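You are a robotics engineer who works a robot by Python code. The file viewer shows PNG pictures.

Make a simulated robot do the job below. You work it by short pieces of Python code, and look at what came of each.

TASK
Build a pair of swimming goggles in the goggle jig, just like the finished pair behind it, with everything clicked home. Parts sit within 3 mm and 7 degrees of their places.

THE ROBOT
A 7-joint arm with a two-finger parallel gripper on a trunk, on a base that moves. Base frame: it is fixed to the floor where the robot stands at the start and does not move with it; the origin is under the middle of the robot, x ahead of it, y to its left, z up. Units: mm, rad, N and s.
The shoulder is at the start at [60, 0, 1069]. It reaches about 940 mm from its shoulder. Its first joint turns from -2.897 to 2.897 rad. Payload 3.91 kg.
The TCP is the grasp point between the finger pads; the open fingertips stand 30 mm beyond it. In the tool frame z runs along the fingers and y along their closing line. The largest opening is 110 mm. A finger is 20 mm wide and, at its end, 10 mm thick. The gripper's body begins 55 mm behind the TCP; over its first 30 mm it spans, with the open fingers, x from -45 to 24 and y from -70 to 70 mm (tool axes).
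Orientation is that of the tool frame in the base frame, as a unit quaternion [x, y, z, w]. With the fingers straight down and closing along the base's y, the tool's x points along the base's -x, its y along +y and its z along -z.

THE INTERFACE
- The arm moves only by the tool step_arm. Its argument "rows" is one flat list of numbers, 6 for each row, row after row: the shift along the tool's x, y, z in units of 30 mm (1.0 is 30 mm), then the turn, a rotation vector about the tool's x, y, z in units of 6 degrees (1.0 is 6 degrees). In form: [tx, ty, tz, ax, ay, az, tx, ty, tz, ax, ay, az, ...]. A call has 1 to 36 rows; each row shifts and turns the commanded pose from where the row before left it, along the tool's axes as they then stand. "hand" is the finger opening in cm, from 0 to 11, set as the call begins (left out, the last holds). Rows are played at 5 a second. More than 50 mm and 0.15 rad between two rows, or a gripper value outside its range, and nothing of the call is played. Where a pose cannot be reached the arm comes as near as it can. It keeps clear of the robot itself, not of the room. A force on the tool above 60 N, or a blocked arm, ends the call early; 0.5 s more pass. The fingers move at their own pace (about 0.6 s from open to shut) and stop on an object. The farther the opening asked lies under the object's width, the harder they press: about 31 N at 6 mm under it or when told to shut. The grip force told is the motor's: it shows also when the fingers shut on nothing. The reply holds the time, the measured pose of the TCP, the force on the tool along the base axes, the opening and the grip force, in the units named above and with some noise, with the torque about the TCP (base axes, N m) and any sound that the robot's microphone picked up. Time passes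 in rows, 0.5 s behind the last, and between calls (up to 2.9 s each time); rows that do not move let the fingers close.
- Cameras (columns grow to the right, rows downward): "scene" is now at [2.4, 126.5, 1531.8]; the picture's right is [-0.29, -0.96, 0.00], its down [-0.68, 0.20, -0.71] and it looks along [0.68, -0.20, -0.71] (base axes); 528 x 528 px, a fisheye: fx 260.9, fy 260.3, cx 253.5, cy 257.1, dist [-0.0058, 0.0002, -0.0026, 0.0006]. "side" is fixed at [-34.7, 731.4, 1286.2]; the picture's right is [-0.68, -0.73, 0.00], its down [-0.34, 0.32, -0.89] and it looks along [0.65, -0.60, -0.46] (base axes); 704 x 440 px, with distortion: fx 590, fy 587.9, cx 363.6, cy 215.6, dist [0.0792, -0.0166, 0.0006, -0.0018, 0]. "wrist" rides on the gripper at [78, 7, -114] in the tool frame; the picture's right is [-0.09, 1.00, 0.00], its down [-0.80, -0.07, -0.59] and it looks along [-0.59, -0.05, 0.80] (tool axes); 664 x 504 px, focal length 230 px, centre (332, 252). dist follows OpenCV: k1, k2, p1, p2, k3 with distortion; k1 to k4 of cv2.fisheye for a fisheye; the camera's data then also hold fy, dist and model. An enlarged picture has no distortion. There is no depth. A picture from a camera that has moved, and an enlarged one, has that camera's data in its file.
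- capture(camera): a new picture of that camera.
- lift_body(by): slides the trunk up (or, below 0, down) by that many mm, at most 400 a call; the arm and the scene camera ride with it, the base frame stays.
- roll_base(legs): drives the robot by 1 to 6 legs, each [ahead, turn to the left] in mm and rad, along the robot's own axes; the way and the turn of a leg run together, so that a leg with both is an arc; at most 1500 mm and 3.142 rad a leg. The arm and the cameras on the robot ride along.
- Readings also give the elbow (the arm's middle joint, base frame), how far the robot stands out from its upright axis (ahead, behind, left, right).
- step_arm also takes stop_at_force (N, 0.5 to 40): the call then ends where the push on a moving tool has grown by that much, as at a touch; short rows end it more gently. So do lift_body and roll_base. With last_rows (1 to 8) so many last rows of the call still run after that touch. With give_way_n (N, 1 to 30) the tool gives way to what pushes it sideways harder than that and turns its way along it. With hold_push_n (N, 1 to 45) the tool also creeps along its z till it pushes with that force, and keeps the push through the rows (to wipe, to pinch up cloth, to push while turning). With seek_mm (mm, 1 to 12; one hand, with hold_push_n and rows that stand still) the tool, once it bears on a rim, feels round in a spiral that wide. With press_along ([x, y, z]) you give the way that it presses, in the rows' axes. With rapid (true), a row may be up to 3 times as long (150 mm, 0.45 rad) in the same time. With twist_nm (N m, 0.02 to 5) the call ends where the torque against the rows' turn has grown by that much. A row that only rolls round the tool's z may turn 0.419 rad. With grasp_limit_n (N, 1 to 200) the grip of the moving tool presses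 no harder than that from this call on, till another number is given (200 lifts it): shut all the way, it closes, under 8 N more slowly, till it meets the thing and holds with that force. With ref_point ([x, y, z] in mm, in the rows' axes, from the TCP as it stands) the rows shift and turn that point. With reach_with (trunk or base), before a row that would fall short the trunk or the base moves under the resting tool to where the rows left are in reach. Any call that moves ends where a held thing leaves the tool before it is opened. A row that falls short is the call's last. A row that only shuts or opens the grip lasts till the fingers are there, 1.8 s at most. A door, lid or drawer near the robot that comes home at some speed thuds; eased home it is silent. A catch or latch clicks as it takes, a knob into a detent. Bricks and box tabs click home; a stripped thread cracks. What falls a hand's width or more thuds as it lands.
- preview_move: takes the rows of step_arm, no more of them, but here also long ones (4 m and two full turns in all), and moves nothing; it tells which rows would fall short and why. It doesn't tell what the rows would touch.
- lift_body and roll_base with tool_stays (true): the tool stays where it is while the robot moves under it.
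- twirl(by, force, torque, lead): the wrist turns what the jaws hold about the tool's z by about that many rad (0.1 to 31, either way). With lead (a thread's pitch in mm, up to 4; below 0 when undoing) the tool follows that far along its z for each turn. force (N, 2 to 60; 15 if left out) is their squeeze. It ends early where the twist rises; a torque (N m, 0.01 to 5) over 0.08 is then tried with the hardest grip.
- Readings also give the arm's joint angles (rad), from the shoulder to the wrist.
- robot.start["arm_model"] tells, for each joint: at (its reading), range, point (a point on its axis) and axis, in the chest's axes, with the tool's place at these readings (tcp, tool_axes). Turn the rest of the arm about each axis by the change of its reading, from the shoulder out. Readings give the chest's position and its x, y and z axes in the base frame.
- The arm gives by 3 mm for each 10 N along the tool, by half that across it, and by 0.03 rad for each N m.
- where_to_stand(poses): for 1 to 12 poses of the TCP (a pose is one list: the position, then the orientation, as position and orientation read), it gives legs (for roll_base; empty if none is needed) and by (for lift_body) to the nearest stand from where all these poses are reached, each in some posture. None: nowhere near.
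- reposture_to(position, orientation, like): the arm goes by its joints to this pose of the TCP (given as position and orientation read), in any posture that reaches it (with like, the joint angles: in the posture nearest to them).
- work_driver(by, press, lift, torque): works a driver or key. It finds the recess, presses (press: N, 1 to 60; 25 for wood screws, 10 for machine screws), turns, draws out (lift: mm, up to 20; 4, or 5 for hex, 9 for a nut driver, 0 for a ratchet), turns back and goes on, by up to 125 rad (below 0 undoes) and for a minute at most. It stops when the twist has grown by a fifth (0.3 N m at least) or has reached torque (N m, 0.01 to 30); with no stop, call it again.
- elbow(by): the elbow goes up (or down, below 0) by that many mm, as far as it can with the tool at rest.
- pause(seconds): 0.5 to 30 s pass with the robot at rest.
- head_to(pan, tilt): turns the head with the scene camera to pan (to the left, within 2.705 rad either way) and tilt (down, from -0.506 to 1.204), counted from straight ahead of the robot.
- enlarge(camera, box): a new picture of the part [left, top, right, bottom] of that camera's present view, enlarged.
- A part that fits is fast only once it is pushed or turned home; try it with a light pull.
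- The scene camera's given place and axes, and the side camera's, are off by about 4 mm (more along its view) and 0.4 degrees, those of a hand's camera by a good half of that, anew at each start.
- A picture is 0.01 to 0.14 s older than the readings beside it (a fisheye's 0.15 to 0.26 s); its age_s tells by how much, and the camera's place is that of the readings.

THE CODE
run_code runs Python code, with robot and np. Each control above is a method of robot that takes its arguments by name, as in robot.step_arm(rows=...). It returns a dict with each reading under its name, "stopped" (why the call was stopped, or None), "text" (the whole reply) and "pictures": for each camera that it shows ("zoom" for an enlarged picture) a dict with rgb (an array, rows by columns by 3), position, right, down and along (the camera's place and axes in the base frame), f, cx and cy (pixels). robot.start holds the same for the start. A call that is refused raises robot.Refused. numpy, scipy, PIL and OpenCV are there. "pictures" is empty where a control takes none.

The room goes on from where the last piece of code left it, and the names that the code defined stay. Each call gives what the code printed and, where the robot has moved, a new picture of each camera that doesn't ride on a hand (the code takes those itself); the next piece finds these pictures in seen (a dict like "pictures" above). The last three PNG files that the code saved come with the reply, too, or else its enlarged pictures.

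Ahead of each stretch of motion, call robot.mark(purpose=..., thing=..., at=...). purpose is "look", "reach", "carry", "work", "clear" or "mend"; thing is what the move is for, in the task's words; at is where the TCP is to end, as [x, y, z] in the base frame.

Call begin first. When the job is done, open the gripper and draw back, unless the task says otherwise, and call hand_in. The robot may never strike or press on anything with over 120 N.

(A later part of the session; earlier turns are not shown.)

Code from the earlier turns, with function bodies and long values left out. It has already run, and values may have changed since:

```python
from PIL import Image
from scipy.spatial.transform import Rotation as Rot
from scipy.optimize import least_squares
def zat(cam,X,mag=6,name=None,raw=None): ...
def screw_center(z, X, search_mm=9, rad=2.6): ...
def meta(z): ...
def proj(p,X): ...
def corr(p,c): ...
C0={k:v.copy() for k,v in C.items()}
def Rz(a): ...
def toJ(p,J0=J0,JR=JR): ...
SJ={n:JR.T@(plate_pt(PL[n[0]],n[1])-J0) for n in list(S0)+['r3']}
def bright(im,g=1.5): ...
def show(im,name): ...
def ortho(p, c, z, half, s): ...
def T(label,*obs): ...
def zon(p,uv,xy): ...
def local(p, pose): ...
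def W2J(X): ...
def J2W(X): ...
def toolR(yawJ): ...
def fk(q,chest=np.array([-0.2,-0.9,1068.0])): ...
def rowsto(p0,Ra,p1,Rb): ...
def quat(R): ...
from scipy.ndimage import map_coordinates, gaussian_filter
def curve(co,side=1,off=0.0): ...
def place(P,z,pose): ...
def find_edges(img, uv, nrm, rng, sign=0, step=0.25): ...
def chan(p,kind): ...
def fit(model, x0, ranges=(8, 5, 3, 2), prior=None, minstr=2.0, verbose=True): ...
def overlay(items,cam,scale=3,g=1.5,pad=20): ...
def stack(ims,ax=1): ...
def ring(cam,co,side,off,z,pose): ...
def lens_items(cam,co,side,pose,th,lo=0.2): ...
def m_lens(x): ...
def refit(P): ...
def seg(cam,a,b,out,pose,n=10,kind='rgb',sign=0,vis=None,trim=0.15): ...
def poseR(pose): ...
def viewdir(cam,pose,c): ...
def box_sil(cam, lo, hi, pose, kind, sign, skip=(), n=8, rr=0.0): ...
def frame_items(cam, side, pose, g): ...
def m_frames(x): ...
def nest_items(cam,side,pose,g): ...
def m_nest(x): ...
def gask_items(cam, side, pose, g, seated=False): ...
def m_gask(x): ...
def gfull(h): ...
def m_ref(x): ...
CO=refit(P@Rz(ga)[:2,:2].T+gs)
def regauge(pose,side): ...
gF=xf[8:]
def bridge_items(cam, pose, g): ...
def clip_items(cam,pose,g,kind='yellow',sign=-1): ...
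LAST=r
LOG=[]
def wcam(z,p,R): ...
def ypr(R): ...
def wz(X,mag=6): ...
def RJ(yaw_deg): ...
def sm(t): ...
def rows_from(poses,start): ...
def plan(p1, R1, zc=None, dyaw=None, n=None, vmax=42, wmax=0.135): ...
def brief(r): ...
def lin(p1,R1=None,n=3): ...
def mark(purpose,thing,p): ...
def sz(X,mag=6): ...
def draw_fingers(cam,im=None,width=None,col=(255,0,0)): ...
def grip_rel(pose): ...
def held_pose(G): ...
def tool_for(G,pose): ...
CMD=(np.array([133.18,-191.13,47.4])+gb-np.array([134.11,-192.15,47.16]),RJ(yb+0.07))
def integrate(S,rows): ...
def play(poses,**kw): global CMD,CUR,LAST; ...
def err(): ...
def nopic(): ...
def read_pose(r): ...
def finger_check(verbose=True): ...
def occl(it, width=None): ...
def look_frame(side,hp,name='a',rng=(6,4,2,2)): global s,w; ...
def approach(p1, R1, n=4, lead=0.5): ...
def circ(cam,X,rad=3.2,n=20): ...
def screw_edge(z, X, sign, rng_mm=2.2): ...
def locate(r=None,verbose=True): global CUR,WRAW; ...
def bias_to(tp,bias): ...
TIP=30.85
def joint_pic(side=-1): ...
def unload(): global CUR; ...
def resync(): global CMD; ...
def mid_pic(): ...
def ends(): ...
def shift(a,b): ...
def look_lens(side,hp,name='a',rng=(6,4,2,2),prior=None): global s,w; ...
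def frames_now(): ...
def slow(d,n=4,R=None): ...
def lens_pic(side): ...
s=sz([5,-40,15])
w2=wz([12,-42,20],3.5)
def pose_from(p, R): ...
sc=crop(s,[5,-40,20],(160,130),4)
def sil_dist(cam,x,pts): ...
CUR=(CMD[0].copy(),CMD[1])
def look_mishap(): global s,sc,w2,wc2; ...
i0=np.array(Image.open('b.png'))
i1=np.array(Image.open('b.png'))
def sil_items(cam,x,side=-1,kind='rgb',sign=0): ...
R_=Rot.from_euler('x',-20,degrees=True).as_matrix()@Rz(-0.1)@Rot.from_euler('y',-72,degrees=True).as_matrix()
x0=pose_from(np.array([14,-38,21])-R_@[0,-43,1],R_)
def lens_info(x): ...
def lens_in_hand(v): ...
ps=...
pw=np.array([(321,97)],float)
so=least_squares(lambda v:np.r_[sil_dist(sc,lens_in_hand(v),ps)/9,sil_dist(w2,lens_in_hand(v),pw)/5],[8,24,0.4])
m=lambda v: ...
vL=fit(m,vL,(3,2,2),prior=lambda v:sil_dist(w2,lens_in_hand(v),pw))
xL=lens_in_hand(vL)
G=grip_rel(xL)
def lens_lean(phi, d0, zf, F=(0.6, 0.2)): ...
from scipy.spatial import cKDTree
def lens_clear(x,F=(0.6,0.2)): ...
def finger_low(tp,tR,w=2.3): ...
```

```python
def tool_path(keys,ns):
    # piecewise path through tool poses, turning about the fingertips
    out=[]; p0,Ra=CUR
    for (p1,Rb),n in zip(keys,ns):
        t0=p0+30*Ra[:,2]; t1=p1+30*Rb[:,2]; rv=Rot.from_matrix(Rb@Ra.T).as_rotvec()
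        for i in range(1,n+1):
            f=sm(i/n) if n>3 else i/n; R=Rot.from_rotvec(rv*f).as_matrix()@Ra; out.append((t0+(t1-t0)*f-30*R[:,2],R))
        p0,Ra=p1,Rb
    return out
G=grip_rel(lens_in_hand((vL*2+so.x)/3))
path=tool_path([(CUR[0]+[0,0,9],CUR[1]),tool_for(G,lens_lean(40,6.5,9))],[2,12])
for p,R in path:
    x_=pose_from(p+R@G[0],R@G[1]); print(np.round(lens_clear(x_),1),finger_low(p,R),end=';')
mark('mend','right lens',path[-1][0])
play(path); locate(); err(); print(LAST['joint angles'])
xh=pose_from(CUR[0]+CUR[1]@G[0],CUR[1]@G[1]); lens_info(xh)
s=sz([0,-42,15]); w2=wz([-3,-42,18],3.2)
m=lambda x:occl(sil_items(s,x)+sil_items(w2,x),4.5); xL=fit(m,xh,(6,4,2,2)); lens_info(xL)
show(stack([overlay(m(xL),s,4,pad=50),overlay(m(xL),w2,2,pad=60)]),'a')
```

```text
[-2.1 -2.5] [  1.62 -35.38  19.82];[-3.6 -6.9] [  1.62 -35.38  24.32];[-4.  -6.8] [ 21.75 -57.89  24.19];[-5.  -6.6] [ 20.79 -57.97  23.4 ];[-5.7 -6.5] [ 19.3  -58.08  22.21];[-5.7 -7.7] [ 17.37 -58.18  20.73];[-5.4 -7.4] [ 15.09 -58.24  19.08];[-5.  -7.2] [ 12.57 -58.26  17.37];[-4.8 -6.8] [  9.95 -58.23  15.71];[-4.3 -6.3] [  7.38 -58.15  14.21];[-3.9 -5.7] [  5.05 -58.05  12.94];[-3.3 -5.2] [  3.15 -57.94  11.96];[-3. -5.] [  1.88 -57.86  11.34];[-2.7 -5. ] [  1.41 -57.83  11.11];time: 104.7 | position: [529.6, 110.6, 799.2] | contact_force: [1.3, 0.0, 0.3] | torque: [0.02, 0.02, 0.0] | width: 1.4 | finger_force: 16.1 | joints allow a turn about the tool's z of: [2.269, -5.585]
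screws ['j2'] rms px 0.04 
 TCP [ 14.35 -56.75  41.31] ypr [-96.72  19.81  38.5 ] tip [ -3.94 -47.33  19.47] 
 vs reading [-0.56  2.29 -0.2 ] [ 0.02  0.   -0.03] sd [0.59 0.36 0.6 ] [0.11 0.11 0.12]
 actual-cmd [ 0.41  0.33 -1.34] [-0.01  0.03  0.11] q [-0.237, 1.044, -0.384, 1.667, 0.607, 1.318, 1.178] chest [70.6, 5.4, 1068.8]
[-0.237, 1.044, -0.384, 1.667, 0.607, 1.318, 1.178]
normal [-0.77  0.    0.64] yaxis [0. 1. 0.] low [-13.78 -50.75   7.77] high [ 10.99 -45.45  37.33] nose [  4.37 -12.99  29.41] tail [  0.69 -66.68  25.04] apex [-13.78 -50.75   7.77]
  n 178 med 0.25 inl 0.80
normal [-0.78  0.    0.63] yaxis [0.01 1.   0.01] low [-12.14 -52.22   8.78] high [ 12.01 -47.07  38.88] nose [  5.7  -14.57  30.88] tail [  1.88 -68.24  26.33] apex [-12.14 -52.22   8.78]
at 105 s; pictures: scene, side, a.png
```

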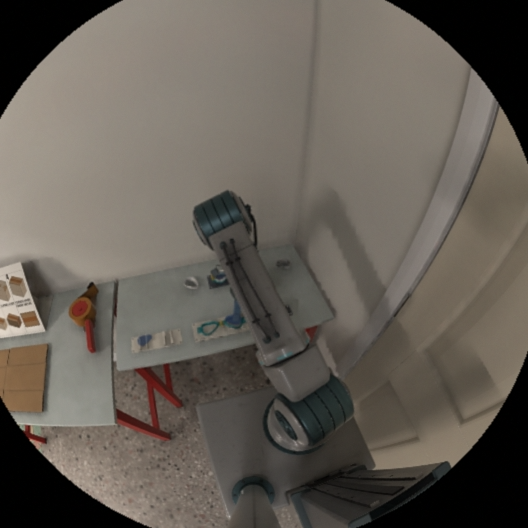

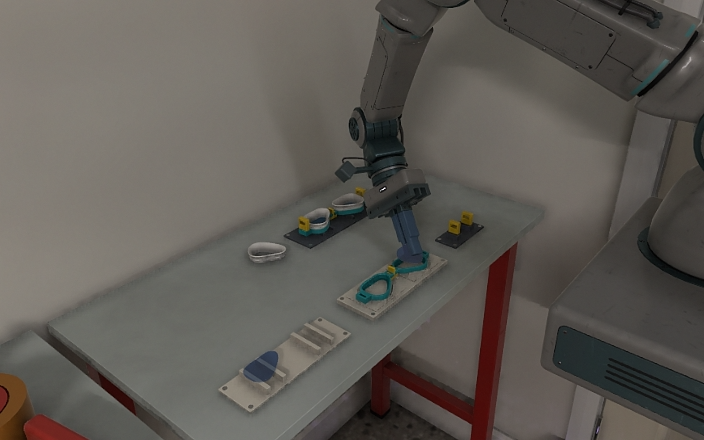

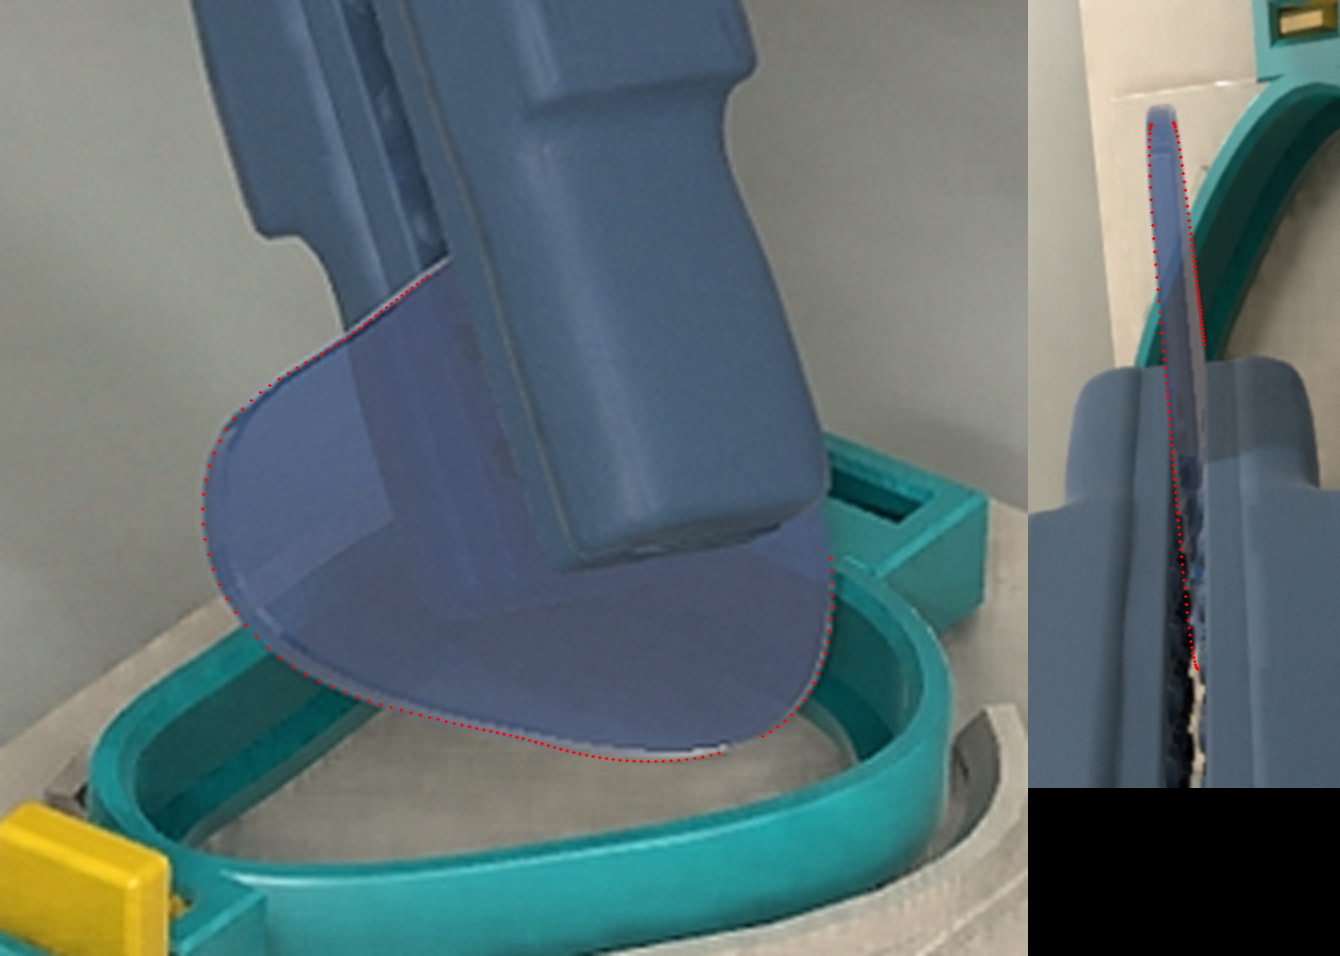

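```python
def frames_now():
    out={}
    for side in (1,-1):
        sR=sz([0,43*side,6]); m=lambda x:occl(frame_items(sR,side,np.r_[x[0],x[1],2.25,x[2]],gF)); x=fit(m,[0.3,0,0],(4,3,2)); out[side]=np.r_[x[0],x[1],2.25,x[2]]; print('frame',side,x[:2],np.degrees(x[2]))
    return out
FR=frames_now()
def refine_hand(extra=None,mag=2.2,c=[0,-15,6]):
    global CUR
    w3=wz(c,mag); chan(w3,'rgb'); chan(w3,'gray'); p,R=CUR; obs=LOG[-1][3]
    def cur(x): return p+x[:3],Rot.from_rotvec(x[3:6]).as_matrix()@R
    def m(x):
        global CUR
        CUR=cur(x); c_=wcam(w3,*CUR); m.cam=c_
        return occl(frame_items(c_,1,FR[1],gF)+frame_items(c_,-1,FR[-1],gF),max(LAST['width'],0.1))
    pr=lambda x:np.r_[np.concatenate([(proj(wcam(z,*cur(x)),SJ[n])[0]-uv)*2 for n,z,uv in obs]) if obs else [],x[3:6]/0.004]
    x=fit(m,np.zeros(6),(6,4,2,2),prior=pr); it=m(x); print('hand corr',x[:3],np.degrees(x[3:]),'TCP',CUR[0]); return overlay(it,m.cam,2)
im=refine_hand(); xh=pose_from(CUR[0]+CUR[1]@G[0],CUR[1]@G[1]); lens_info(xh)
w2=wz([-3,-42,18],3.2)
m=lambda v:occl(sil_items(s,lens_in_hand(v)),4.5); v2=fit(m,vL,(5,3,2)); print(vL,v2); xL=lens_in_hand(v2); lens_info(xL)
show(stack([im,overlay(m(v2),s,4,pad=30)]),'a')
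```

```text
n 296 med 0.24 inl 0.82
frame 1 [-0.51  0.69] -1.0480870860455518
  n 211 med 0.25 inl 0.83
frame -1 [0.89 0.31] -0.227296407896939
  n 341 med 0.61 inl 0.57
hand corr [-0.92 -1.77  0.27] [ 1.16 -1.33 -0.5 ] TCP [ 13.42 -58.52  41.58]
normal [-0.78 -0.01  0.62] yaxis [0.01 1.   0.02] low [-13.86 -52.47   7.53] high [ 10.33 -27.7   38.02] nose [  4.1  -14.44  30.35] tail [  0.61 -68.01  25.49] apex [-13.87 -51.6    7.53]
  n 62 med 0.27 inl 0.87
[ 7.38 26.43  0.3 ] [ 8.52 25.45  0.29]
normal [-0.78 -0.01  0.62] yaxis [0.03 1.   0.04] low [-13.15 -51.07   8.43] high [ 11.41 -26.17  39.39] nose [  5.38 -13.76  31.96] tail [  1.63 -67.18  26.77] apex [-13.14 -50.19   8.44]
at 105 s; pictures: a.png
```

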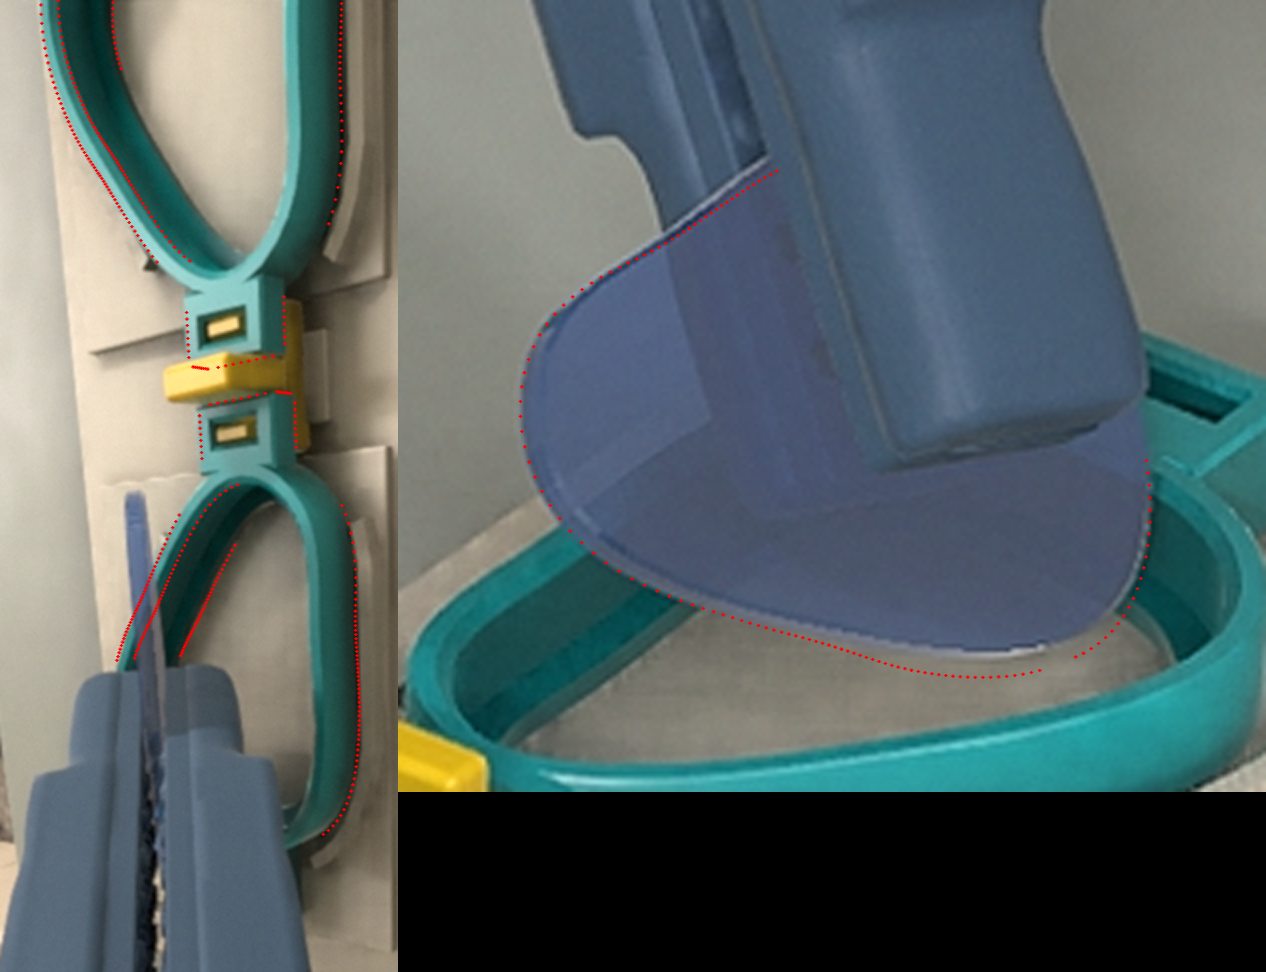

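```python
locate(verbose=False)
def scene_reg():
    global SCN
    raw0=robot.capture(camera='scene')['pictures']['scene']; base=lambda z:toJ(corr(z,C0['scene'])); raw=base(raw0); obs=[]
    for n,X in SJ.items():
        z=zat('scene',X,6,raw=raw); uv,sc_=screw_center(base(z),X,7,3.2)
        if uv is not None and sc_>0.88: obs.append((n,meta(base(z)),uv))
    so=least_squares(lambda c:np.r_[np.concatenate([(proj(corr(z,c),SJ[n])[0]-uv)/0.2 for n,z,uv in obs]),c[:3]/2,c[3:]/0.004],np.zeros(6),loss='soft_l1',x_scale='jac')
    print('scene screws',[o[0] for o in obs],'rms %.2f'%(0.2*np.sqrt(np.mean(so.fun[:-6]**2)))); SCN=(corr(raw,so.x),so.x)
def cz(X,mag=6):
    z=zat('scene',np.array(X,float),mag,raw=SCN[0]); return corr(toJ(corr(z,C0['scene'])),SCN[1])
scene_reg(); c_=cz([0,-42,15]); w2=wz([-3,-42,18],3.2)
xh=pose_from(CUR[0]+CUR[1]@G[0]+[1,-1,0.7],CUR[1]@G[1])
m=lambda x:occl(sil_items(s,x)+sil_items(w2,x)+sil_items(c_,x),4.5); xL=fit(m,xh,(5,3,2,2)); lens_info(xL)
show(stack([overlay(m(xL),s,3,pad=30),overlay(m(xL),c_,7,pad=20)]),'a')
```

```text
scene screws ['j0', 'j1', 'r0', 'r1', 'c2', 'l0', 'l1', 'l2', 'l3', 'c3'] rms 0.14
  n 327 med 0.41 inl 0.75
normal [-0.78 -0.    0.63] yaxis [0.01 1.   0.01] low [-12.17 -52.     8.76] high [ 11.99 -46.22  38.86] nose [  5.61 -14.36  30.93] tail [  1.9  -68.02  26.28] apex [-12.17 -52.     8.76]
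at 105 s; pictures: a.png
```

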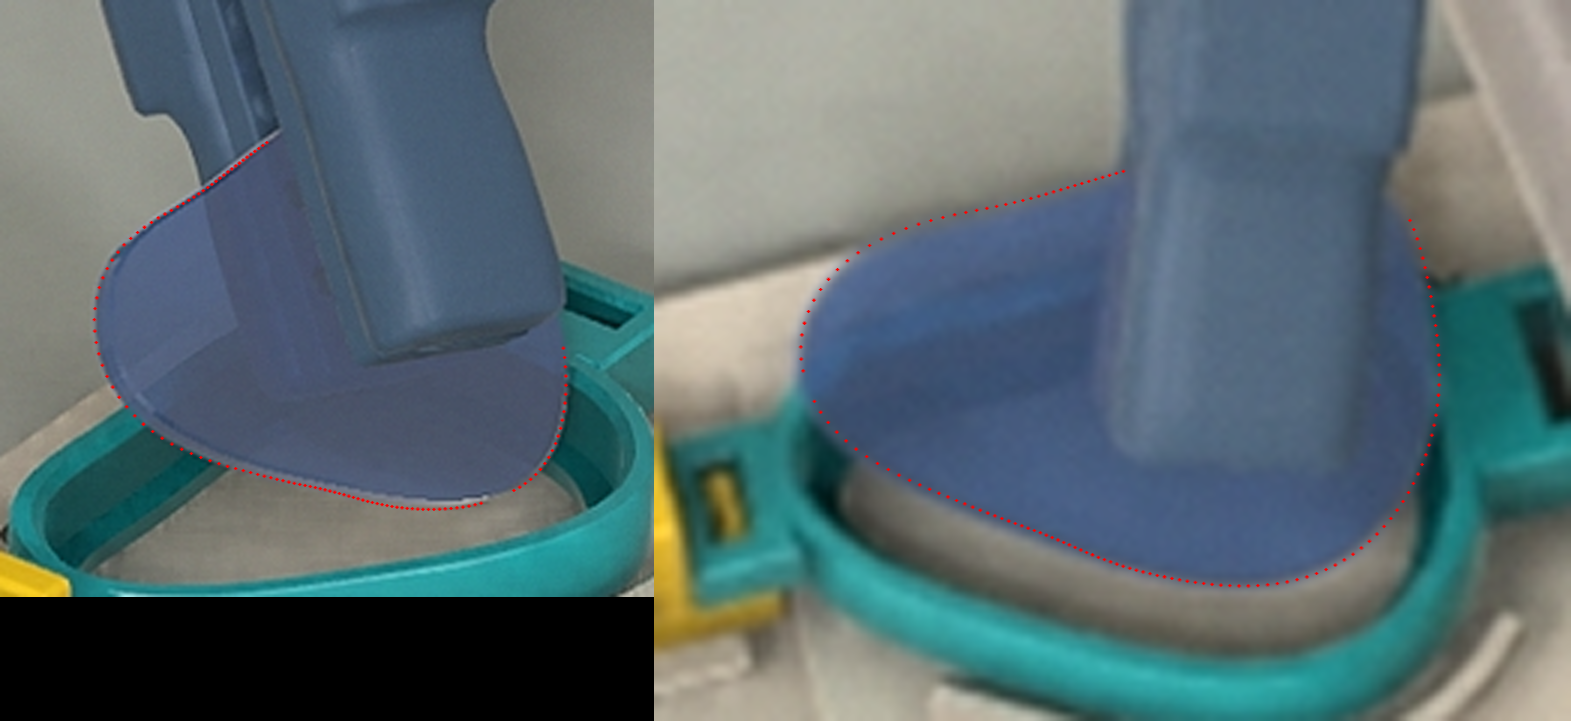

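```python
def track_lens(x0,rng=(8,5,3,2),name='a'):
    global s,w2,c_
    c=x0[:3]+poseR(x0)@[0,-42,0]; s=sz(c); c_=cz(c); w2=wz(c,3.2)
    m=lambda x:occl(sil_items(s,x)+sil_items(w2,x)+sil_items(c_,x),max(4.5,LAST['width']+2)); x=fit(m,x0,rng); lens_info(x)
    show(stack([stack([overlay(m(x),s,3,pad=45),overlay(m(x),c_,6,pad=22)]),overlay(m(x),w2,1.5,pad=90)],0),name); return x
d=np.array([-5.0,0,-3.3]); mark('mend','right lens',CUR[0]+d)
play(slow(d,4),stop_at_force=4); locate(); x0=xL.copy(); x0[:3]+=d; xL=track_lens(x0); print(lens_clear(xL,(0.7,0.3)))
```

```text
time: 105.7 | position: [526.0, 111.1, 796.4] | contact_force: [0.1, -0.3, 0.0] | torque: [0.02, -0.02, -0.01] | width: 1.4 | finger_force: 16.1 | joints allow a turn about the tool's z of: [2.269, -5.585]
screws ['j2'] rms px 0.04 
 TCP [ 11.88 -60.71  38.98] ypr [-96.68  19.73  38.5 ] tip [ -6.41 -51.34  17.14] 
 vs reading [ 0.47 -2.67  0.28] [-0.02 -0.    0.03] sd [0.59 0.34 0.6 ] [0.12 0.11 0.12]
  n 292 med 0.51 inl 0.60
normal [-0.78  0.    0.63] yaxis [0.02 1.   0.02] low [-16.31 -53.28   4.81] high [  8.1  -29.18  34.97] nose [  1.86 -15.97  27.2 ] tail [ -1.8  -69.57  22.85] apex [-16.31 -53.28   4.81]
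(np.float64(0.5064155055530498), np.float64(-0.74375496751302))
at 106 s; pictures: scene, side, a.png
```

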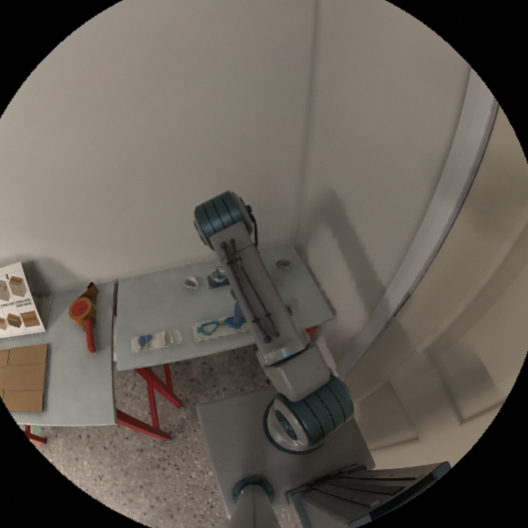

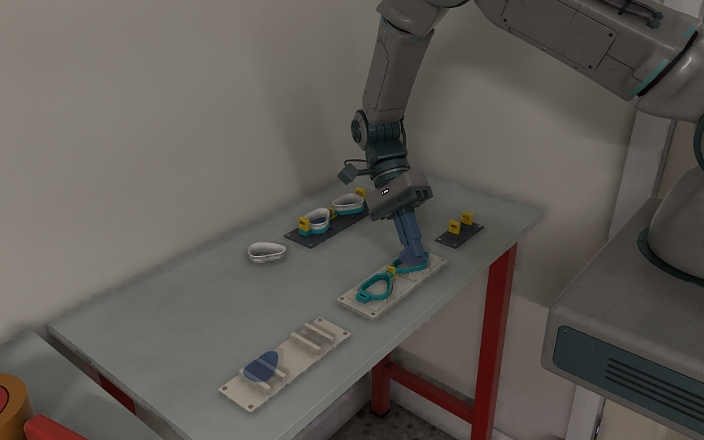

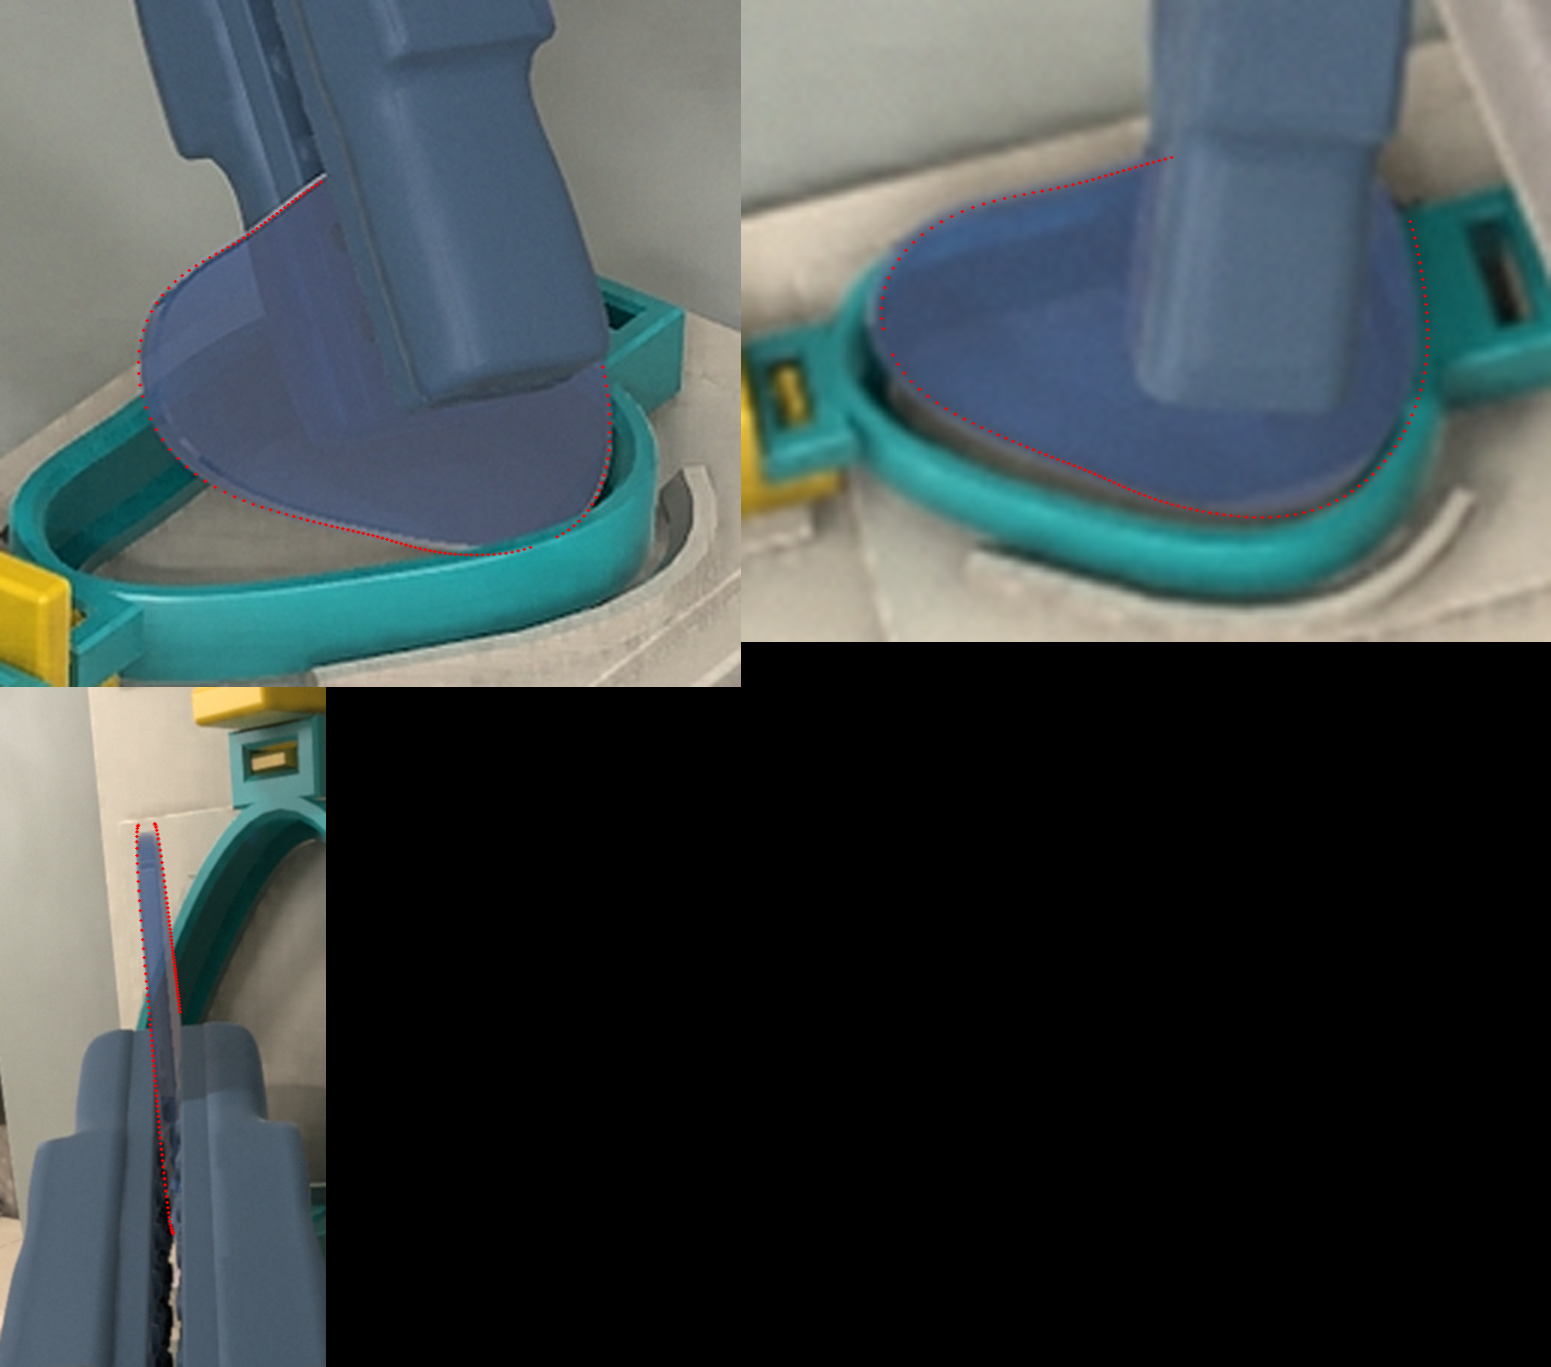

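```python
def locate_rd():
    global CUR,WRAW
    p,R=read_pose(LAST); CUR=(p+[-0.3,0.6,0],R); WRAW=robot.capture(camera='wrist')['pictures']['wrist']; print('TCP by reading',CUR[0],'cmd',CMD[0])
def track_lens(x0,rng=(8,5,3,2),name='a',wt=20):
    global s,w2,c_
    c=x0[:3]+poseR(x0)@[0,-42,0]; s=sz(c); c_=cz(c); w2=wz(c,3.2)
    m=lambda x:occl(sil_items(s,x,-1,'viol',-1)+sil_items(c_,x,-1,'viol',-1),max(4.5,LAST['width']+2)); 
    for cam in (s,c_):
        f=cam['rgb'].astype(float); cam['_viol']=gaussian_filter(f[...,2]-f[...,1],0.8)
    x=fit(m,x0,rng,prior=lambda x:(x[3:]-x0[3:])*wt); lens_info(x)
    show(stack([stack([overlay(m(x),s,3,pad=45),overlay(m(x),c_,6,pad=22)]),bright(w2['rgb'])],0),name); return x
locate_rd(); xL=track_lens(x0,(5,3,2),wt=200); print(lens_clear(xL,(0.7,0.3))); print('TCP by lens',tool_for(G,xL)[0])
```

```text
TCP by reading [ 11.11 -57.45  38.7 ] cmd [  8.94 -57.07  39.34]
  n 256 med 0.31 inl 0.71
normal [-0.78 -0.02  0.63] yaxis [-0.03  1.   -0.  ] low [-15.9  -53.18   6.07] high [  8.09 -47.48  36.08] nose [  0.54 -14.67  27.76] tail [ -2.91 -68.52  21.72] apex [-15.9  -53.18   6.07]
(np.float64(-0.48637701062385713), np.float64(-1.6753479390356816))
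TCP by lens [ 11.72 -57.98  40.22]
at 106 s; pictures: a.png
```

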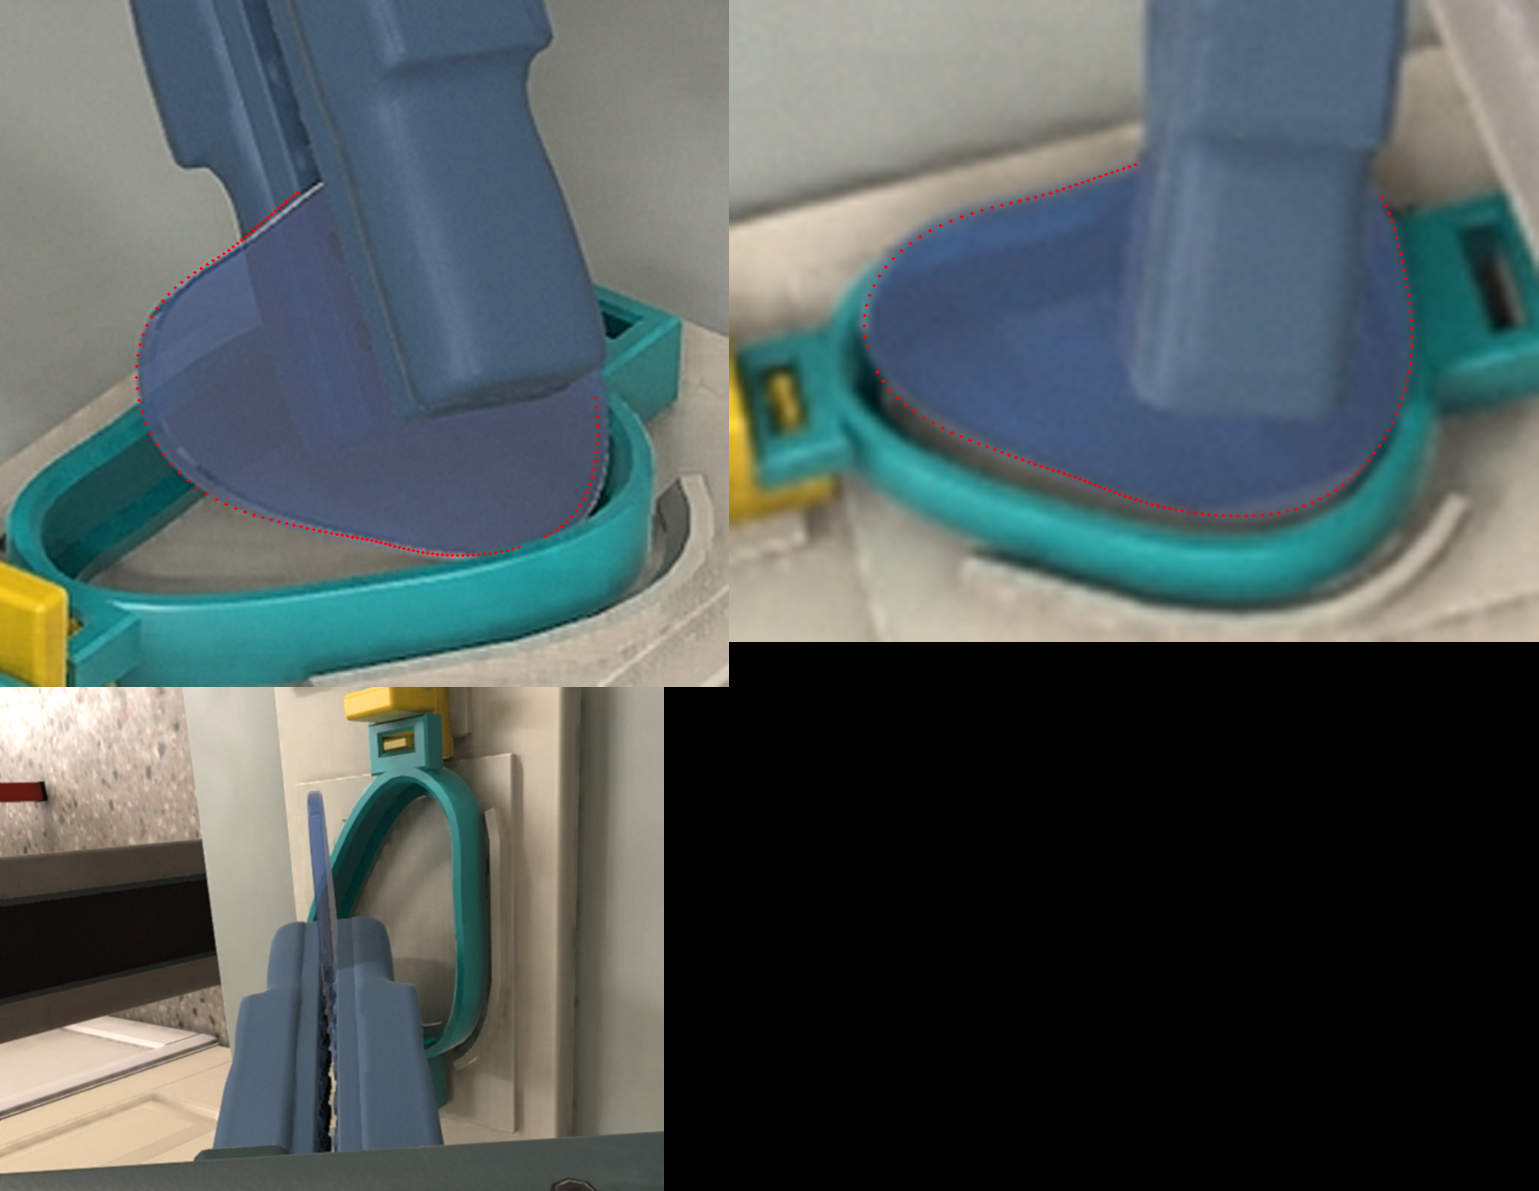

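```python
CUR=(np.array([11.4,-57.7,39.3]),CUR[1])
def hand_at(E,tau,wd):
    R=Rot.from_euler('y',tau,degrees=True).as_matrix()@RJ(-90); return np.array(E,float)-R@[0,wd/2,TIP],R
k=hand_at([5.6,-44,26.6],42,6.5); mark('mend','right lens',k[0])
play(slow([-1.3,0.3,-0.4],2))
play([CUR]*2,hand=0.65)
play(tool_path([k],[8])); locate(); err(); locate_rd()
xL=track_lens(lens_lean(46,3,4.2,(0.7,0.3)),(14,9,5,3,2))
```

```text
time: 106.3 | position: [523.0, 111.2, 796.4] | contact_force: [-0.8, -0.2, -0.5] | torque: [-0.01, -0.01, 0.03] | width: 1.4 | finger_force: 16.0 | joints allow a turn about the tool's z of: [2.269, -5.585]
time: 107.5 | position: [523.2, 111.2, 796.4] | contact_force: [-0.1, 0.8, -0.7] | mean force: [0.3, 0.11, 0.31] | torque: [0.01, 0.01, 0.0] | width: 5.8 | finger_force: 0.0 | joints allow a turn about the tool's z of: [2.269, -5.585]
time: 109.7 | position: [534.5, 125.5, 809.7] | contact_force: [0.3, 0.7, 0.1] | torque: [0.02, 0.03, -0.01] | width: 5.8 | finger_force: 0.0 | joints allow a turn about the tool's z of: [2.269, -5.585]
screws ['j2'] rms px 0.04 
 TCP [ 21.92 -43.95  50.85] ypr [-90.01  -0.02  42.09] tip [  1.81 -43.96  28.59] 
 vs reading [ 0.11  1.   -1.15] [ 0.03 -0.02 -0.01] sd [0.57 0.56 0.57] [0.12 0.11 0.11]
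 actual-cmd [ 0.56 -0.57 -0.91] [ 0.02 -0.04  0.2 ] q [-0.417, 1.072, -0.463, 1.588, 0.426, 1.354, 1.325] chest [70.3, 5.8, 1068.9]
TCP by reading [ 21.51 -44.35  52.  ] cmd [ 21.36 -43.38  51.76]
  n 106 med 0.43 inl 0.66
normal [-0.74 -0.04  0.67] yaxis [-0.18  0.97 -0.15] low [-16.77 -47.2    9.89] high [  9.   -46.39  38.08] nose [-3.74 -6.83 26.23] tail [ -5.16 -62.01  21.79] apex [-16.37 -50.59  10.15]
at 110 s; pictures: scene, side, a.png
```

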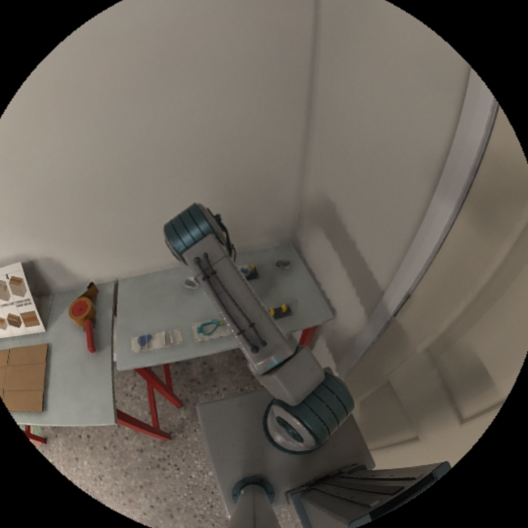

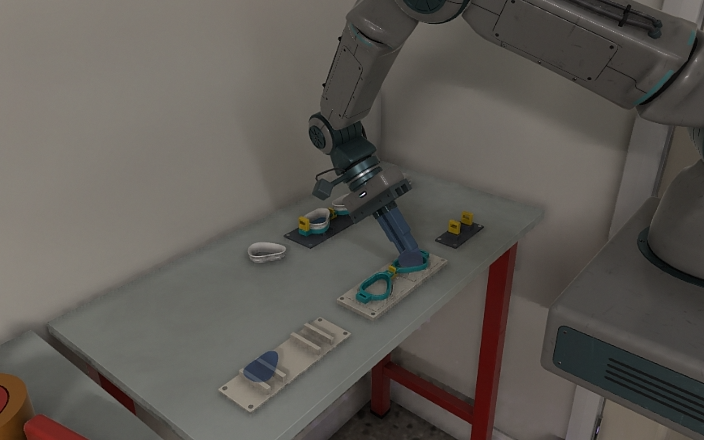

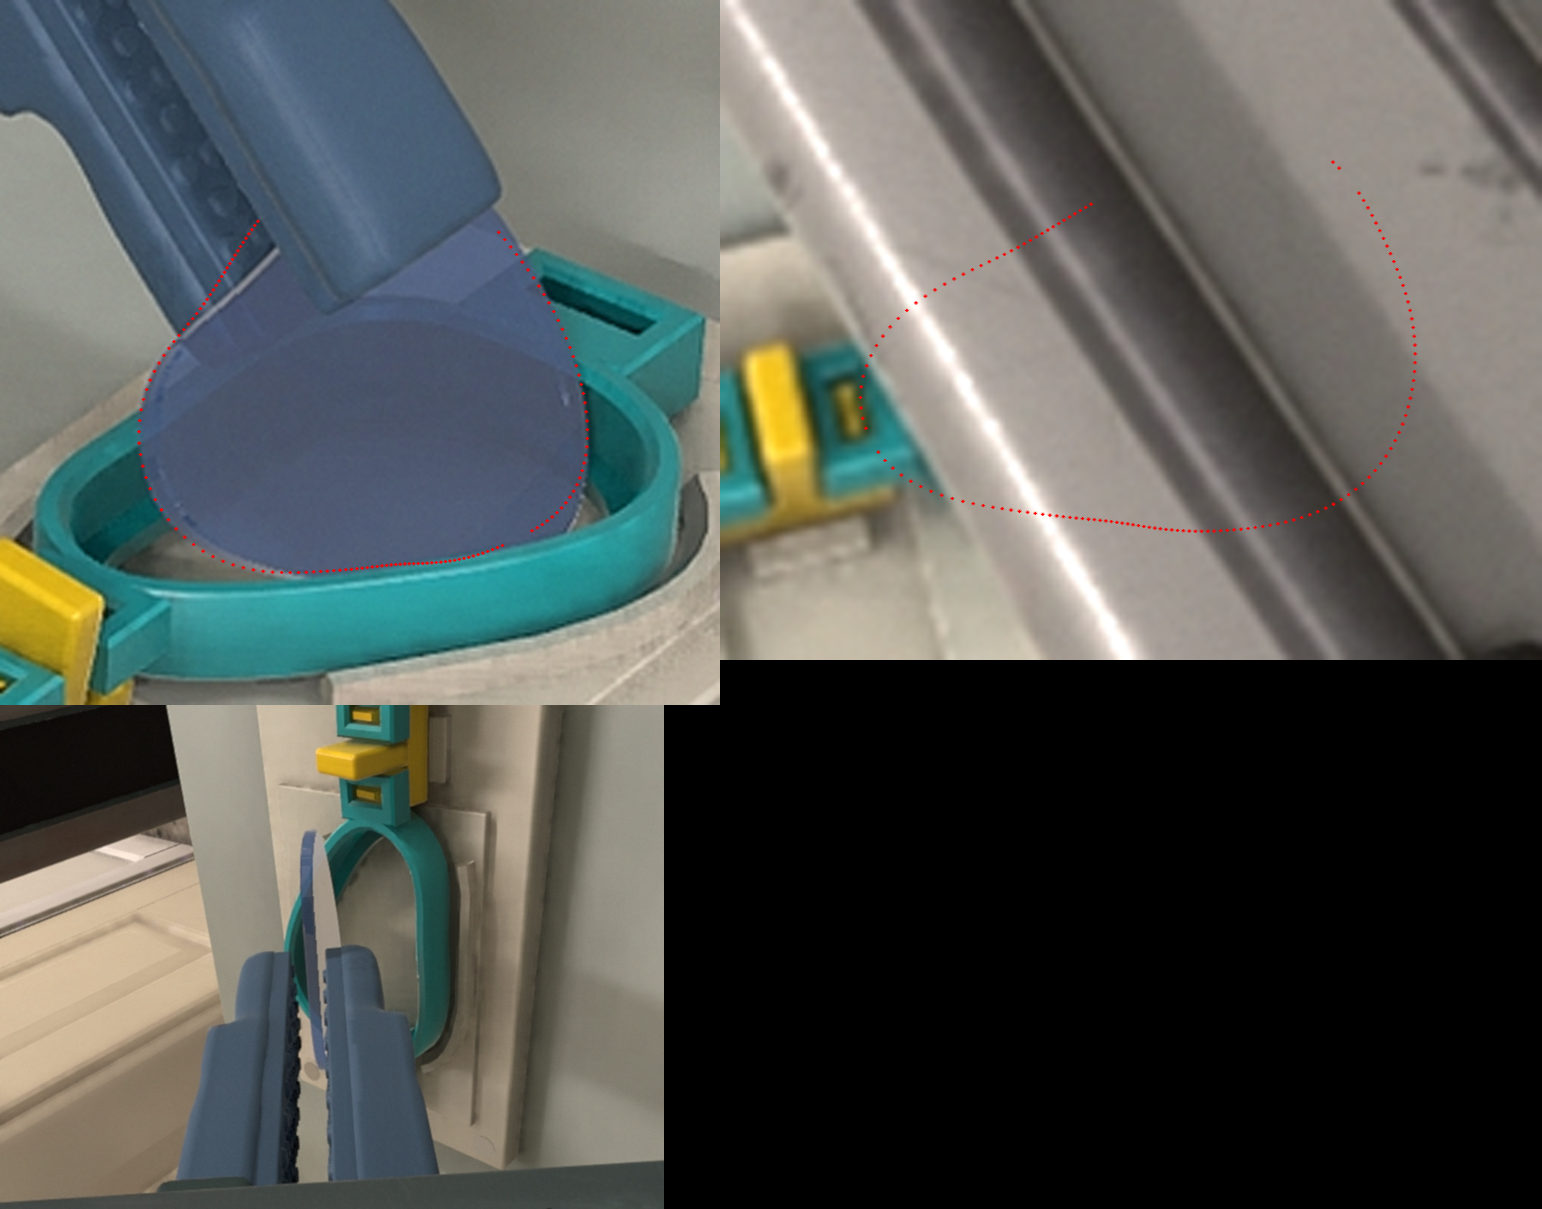

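```python
def track_lens(x0,rng=(8,5,3,2),name='a',wt=5):
    global s,w2
    c=x0[:3]+poseR(x0)@[0,-42,0]; s=sz(c); w2=wz(c,3.2)
    for cam in (s,w2):
        f=cam['rgb'].astype(float); cam['_viol']=gaussian_filter(f[...,2]-f[...,1],0.8)
    def m(x):
        it=occl(sil_items(s,x,-1,'viol',-1)+sil_items(w2,x),max(4.5,LAST['width']+2))
        return [(a,X,b,c,mk&(X[:,2]>11.5),k,sg) for a,X,b,c,mk,k,sg in it]
    x=fit(m,x0,rng,prior=lambda x:(x[3:]-x0[3:])*wt); lens_info(x)
    show(stack([overlay(m(x),s,3,pad=45),overlay(m(x),w2,1.7,pad=90)]),name); return x
locate(verbose=False)
x0=lens_lean(46,3,4.2,(0.7,0.3)); R_=poseR(x0)@Rz(np.radians(6)); x0=pose_from(np.array([-17,-54,4.2])-R_@[-20.87,-52.29,0],R_)
xL=track_lens(x0,(14,9,5,3,2)); print(lens_clear(xL,(0.7,0.3)))
```

```text
n 152 med 0.23 inl 0.89
normal [-0.84  0.01  0.54] yaxis [-0.01  1.   -0.04] low [-14.27 -49.95   1.22] high [  6.54 -46.28  33.41] nose [  0.94 -11.7   24.06] tail [ -3.67 -65.72  17.95] apex [-14.27 -50.82   1.24]
(np.float64(0.7983390887875996), np.float64(0.17565077182804067))
at 110 s; pictures: a.png
```

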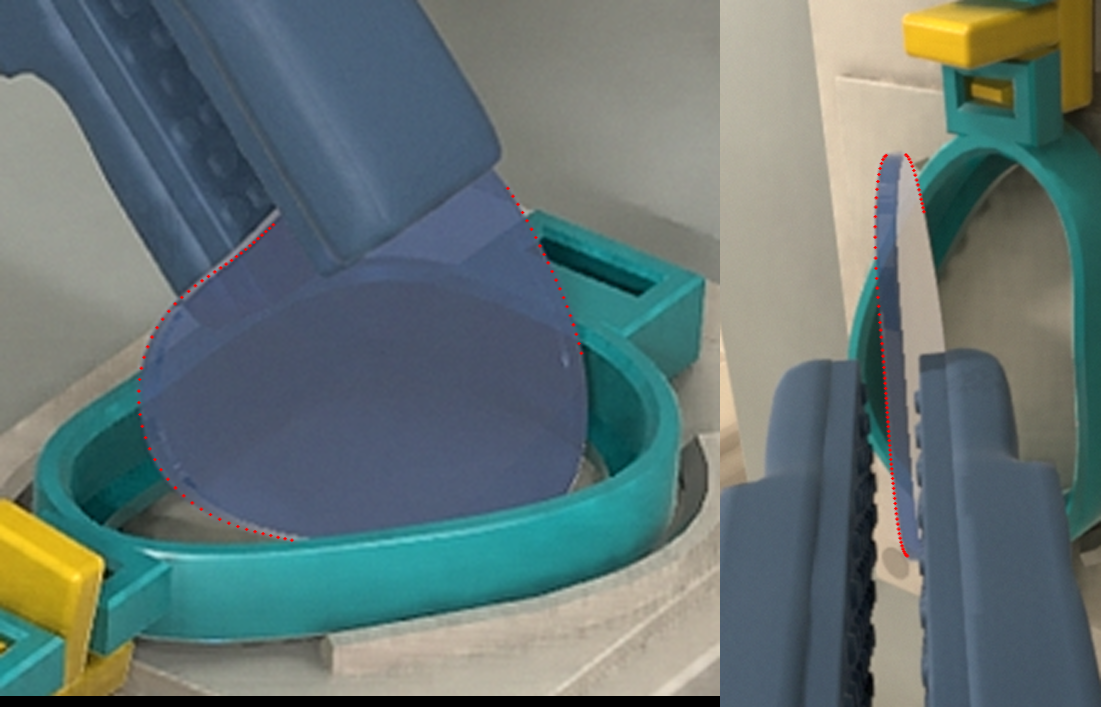

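```python
d=np.array([4.6,-2,-3.2]); mark('mend','right lens',CUR[0]+d)
play(slow(d,3)); play([CUR]*3,hand=0,grasp_limit_n=15); locate(); err()
R_=CUR[1]@np.array([[0,1,0],[0,0,-1],[-1,0,0]],float)@Rz(np.radians(3)); x0=pose_from(np.array([-13.6,-51.5,2])-R_@[-20.87,-52.29,0],R_)
xL=track_lens(x0,(14,9,5,3,2)); print(lens_clear(xL,(0.7,0.3))); print('in hand',CUR[1].T@(place(np.array([[0,-43]]),1.18,xL)[0]-CUR[0]))
```

```text
time: 110.9 | position: [539.7, 123.2, 804.9] | contact_force: [-0.4, -0.3, -0.1] | torque: [0.0, -0.01, 0.04] | width: 5.8 | finger_force: 0.0 | joints allow a turn about the tool's z of: [2.094, -5.585]
time: 111.9 | position: [539.6, 123.3, 805.0] | contact_force: [-0.7, -0.1, 0.2] | mean force: [-0.2, 0.17, 0.27] | torque: [-0.02, 0.01, 0.03] | width: 1.5 | finger_force: 18.8 | joints allow a turn about the tool's z of: [2.094, -5.585]
screws ['j2'] rms px 0.05 
 TCP [ 23.52 -47.51  49.07] ypr [-90.13   0.07  42.26] tip [  3.34 -47.47  26.87] 
 vs reading [-3.04  0.32  1.77] [-0.01  0.05 -0.03] sd [0.78 0.68 0.73] [0.11 0.12 0.12]
 actual-cmd [-2.45 -2.13  0.49] [-0.09  0.05  0.37] q [-0.407, 1.086, -0.461, 1.567, 0.426, 1.361, 1.323] chest [70.4, 5.5, 1068.9]
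  n 101 med 0.24 inl 0.90
normal [-0.74  0.    0.67] yaxis [-0.05  1.   -0.06] low [-15.95 -50.86   2.03] high [  9.58 -49.56  30.46] nose [  1.54 -12.52  21.37] tail [ -3.56 -66.81  15.88] apex [-15.92 -52.59   2.06]
(np.float64(0.9359942286080052), np.float64(0.24299732539515606))
in hand [ 5.77  2.34 41.23]
at 112 s; pictures: scene, side, a.png
```

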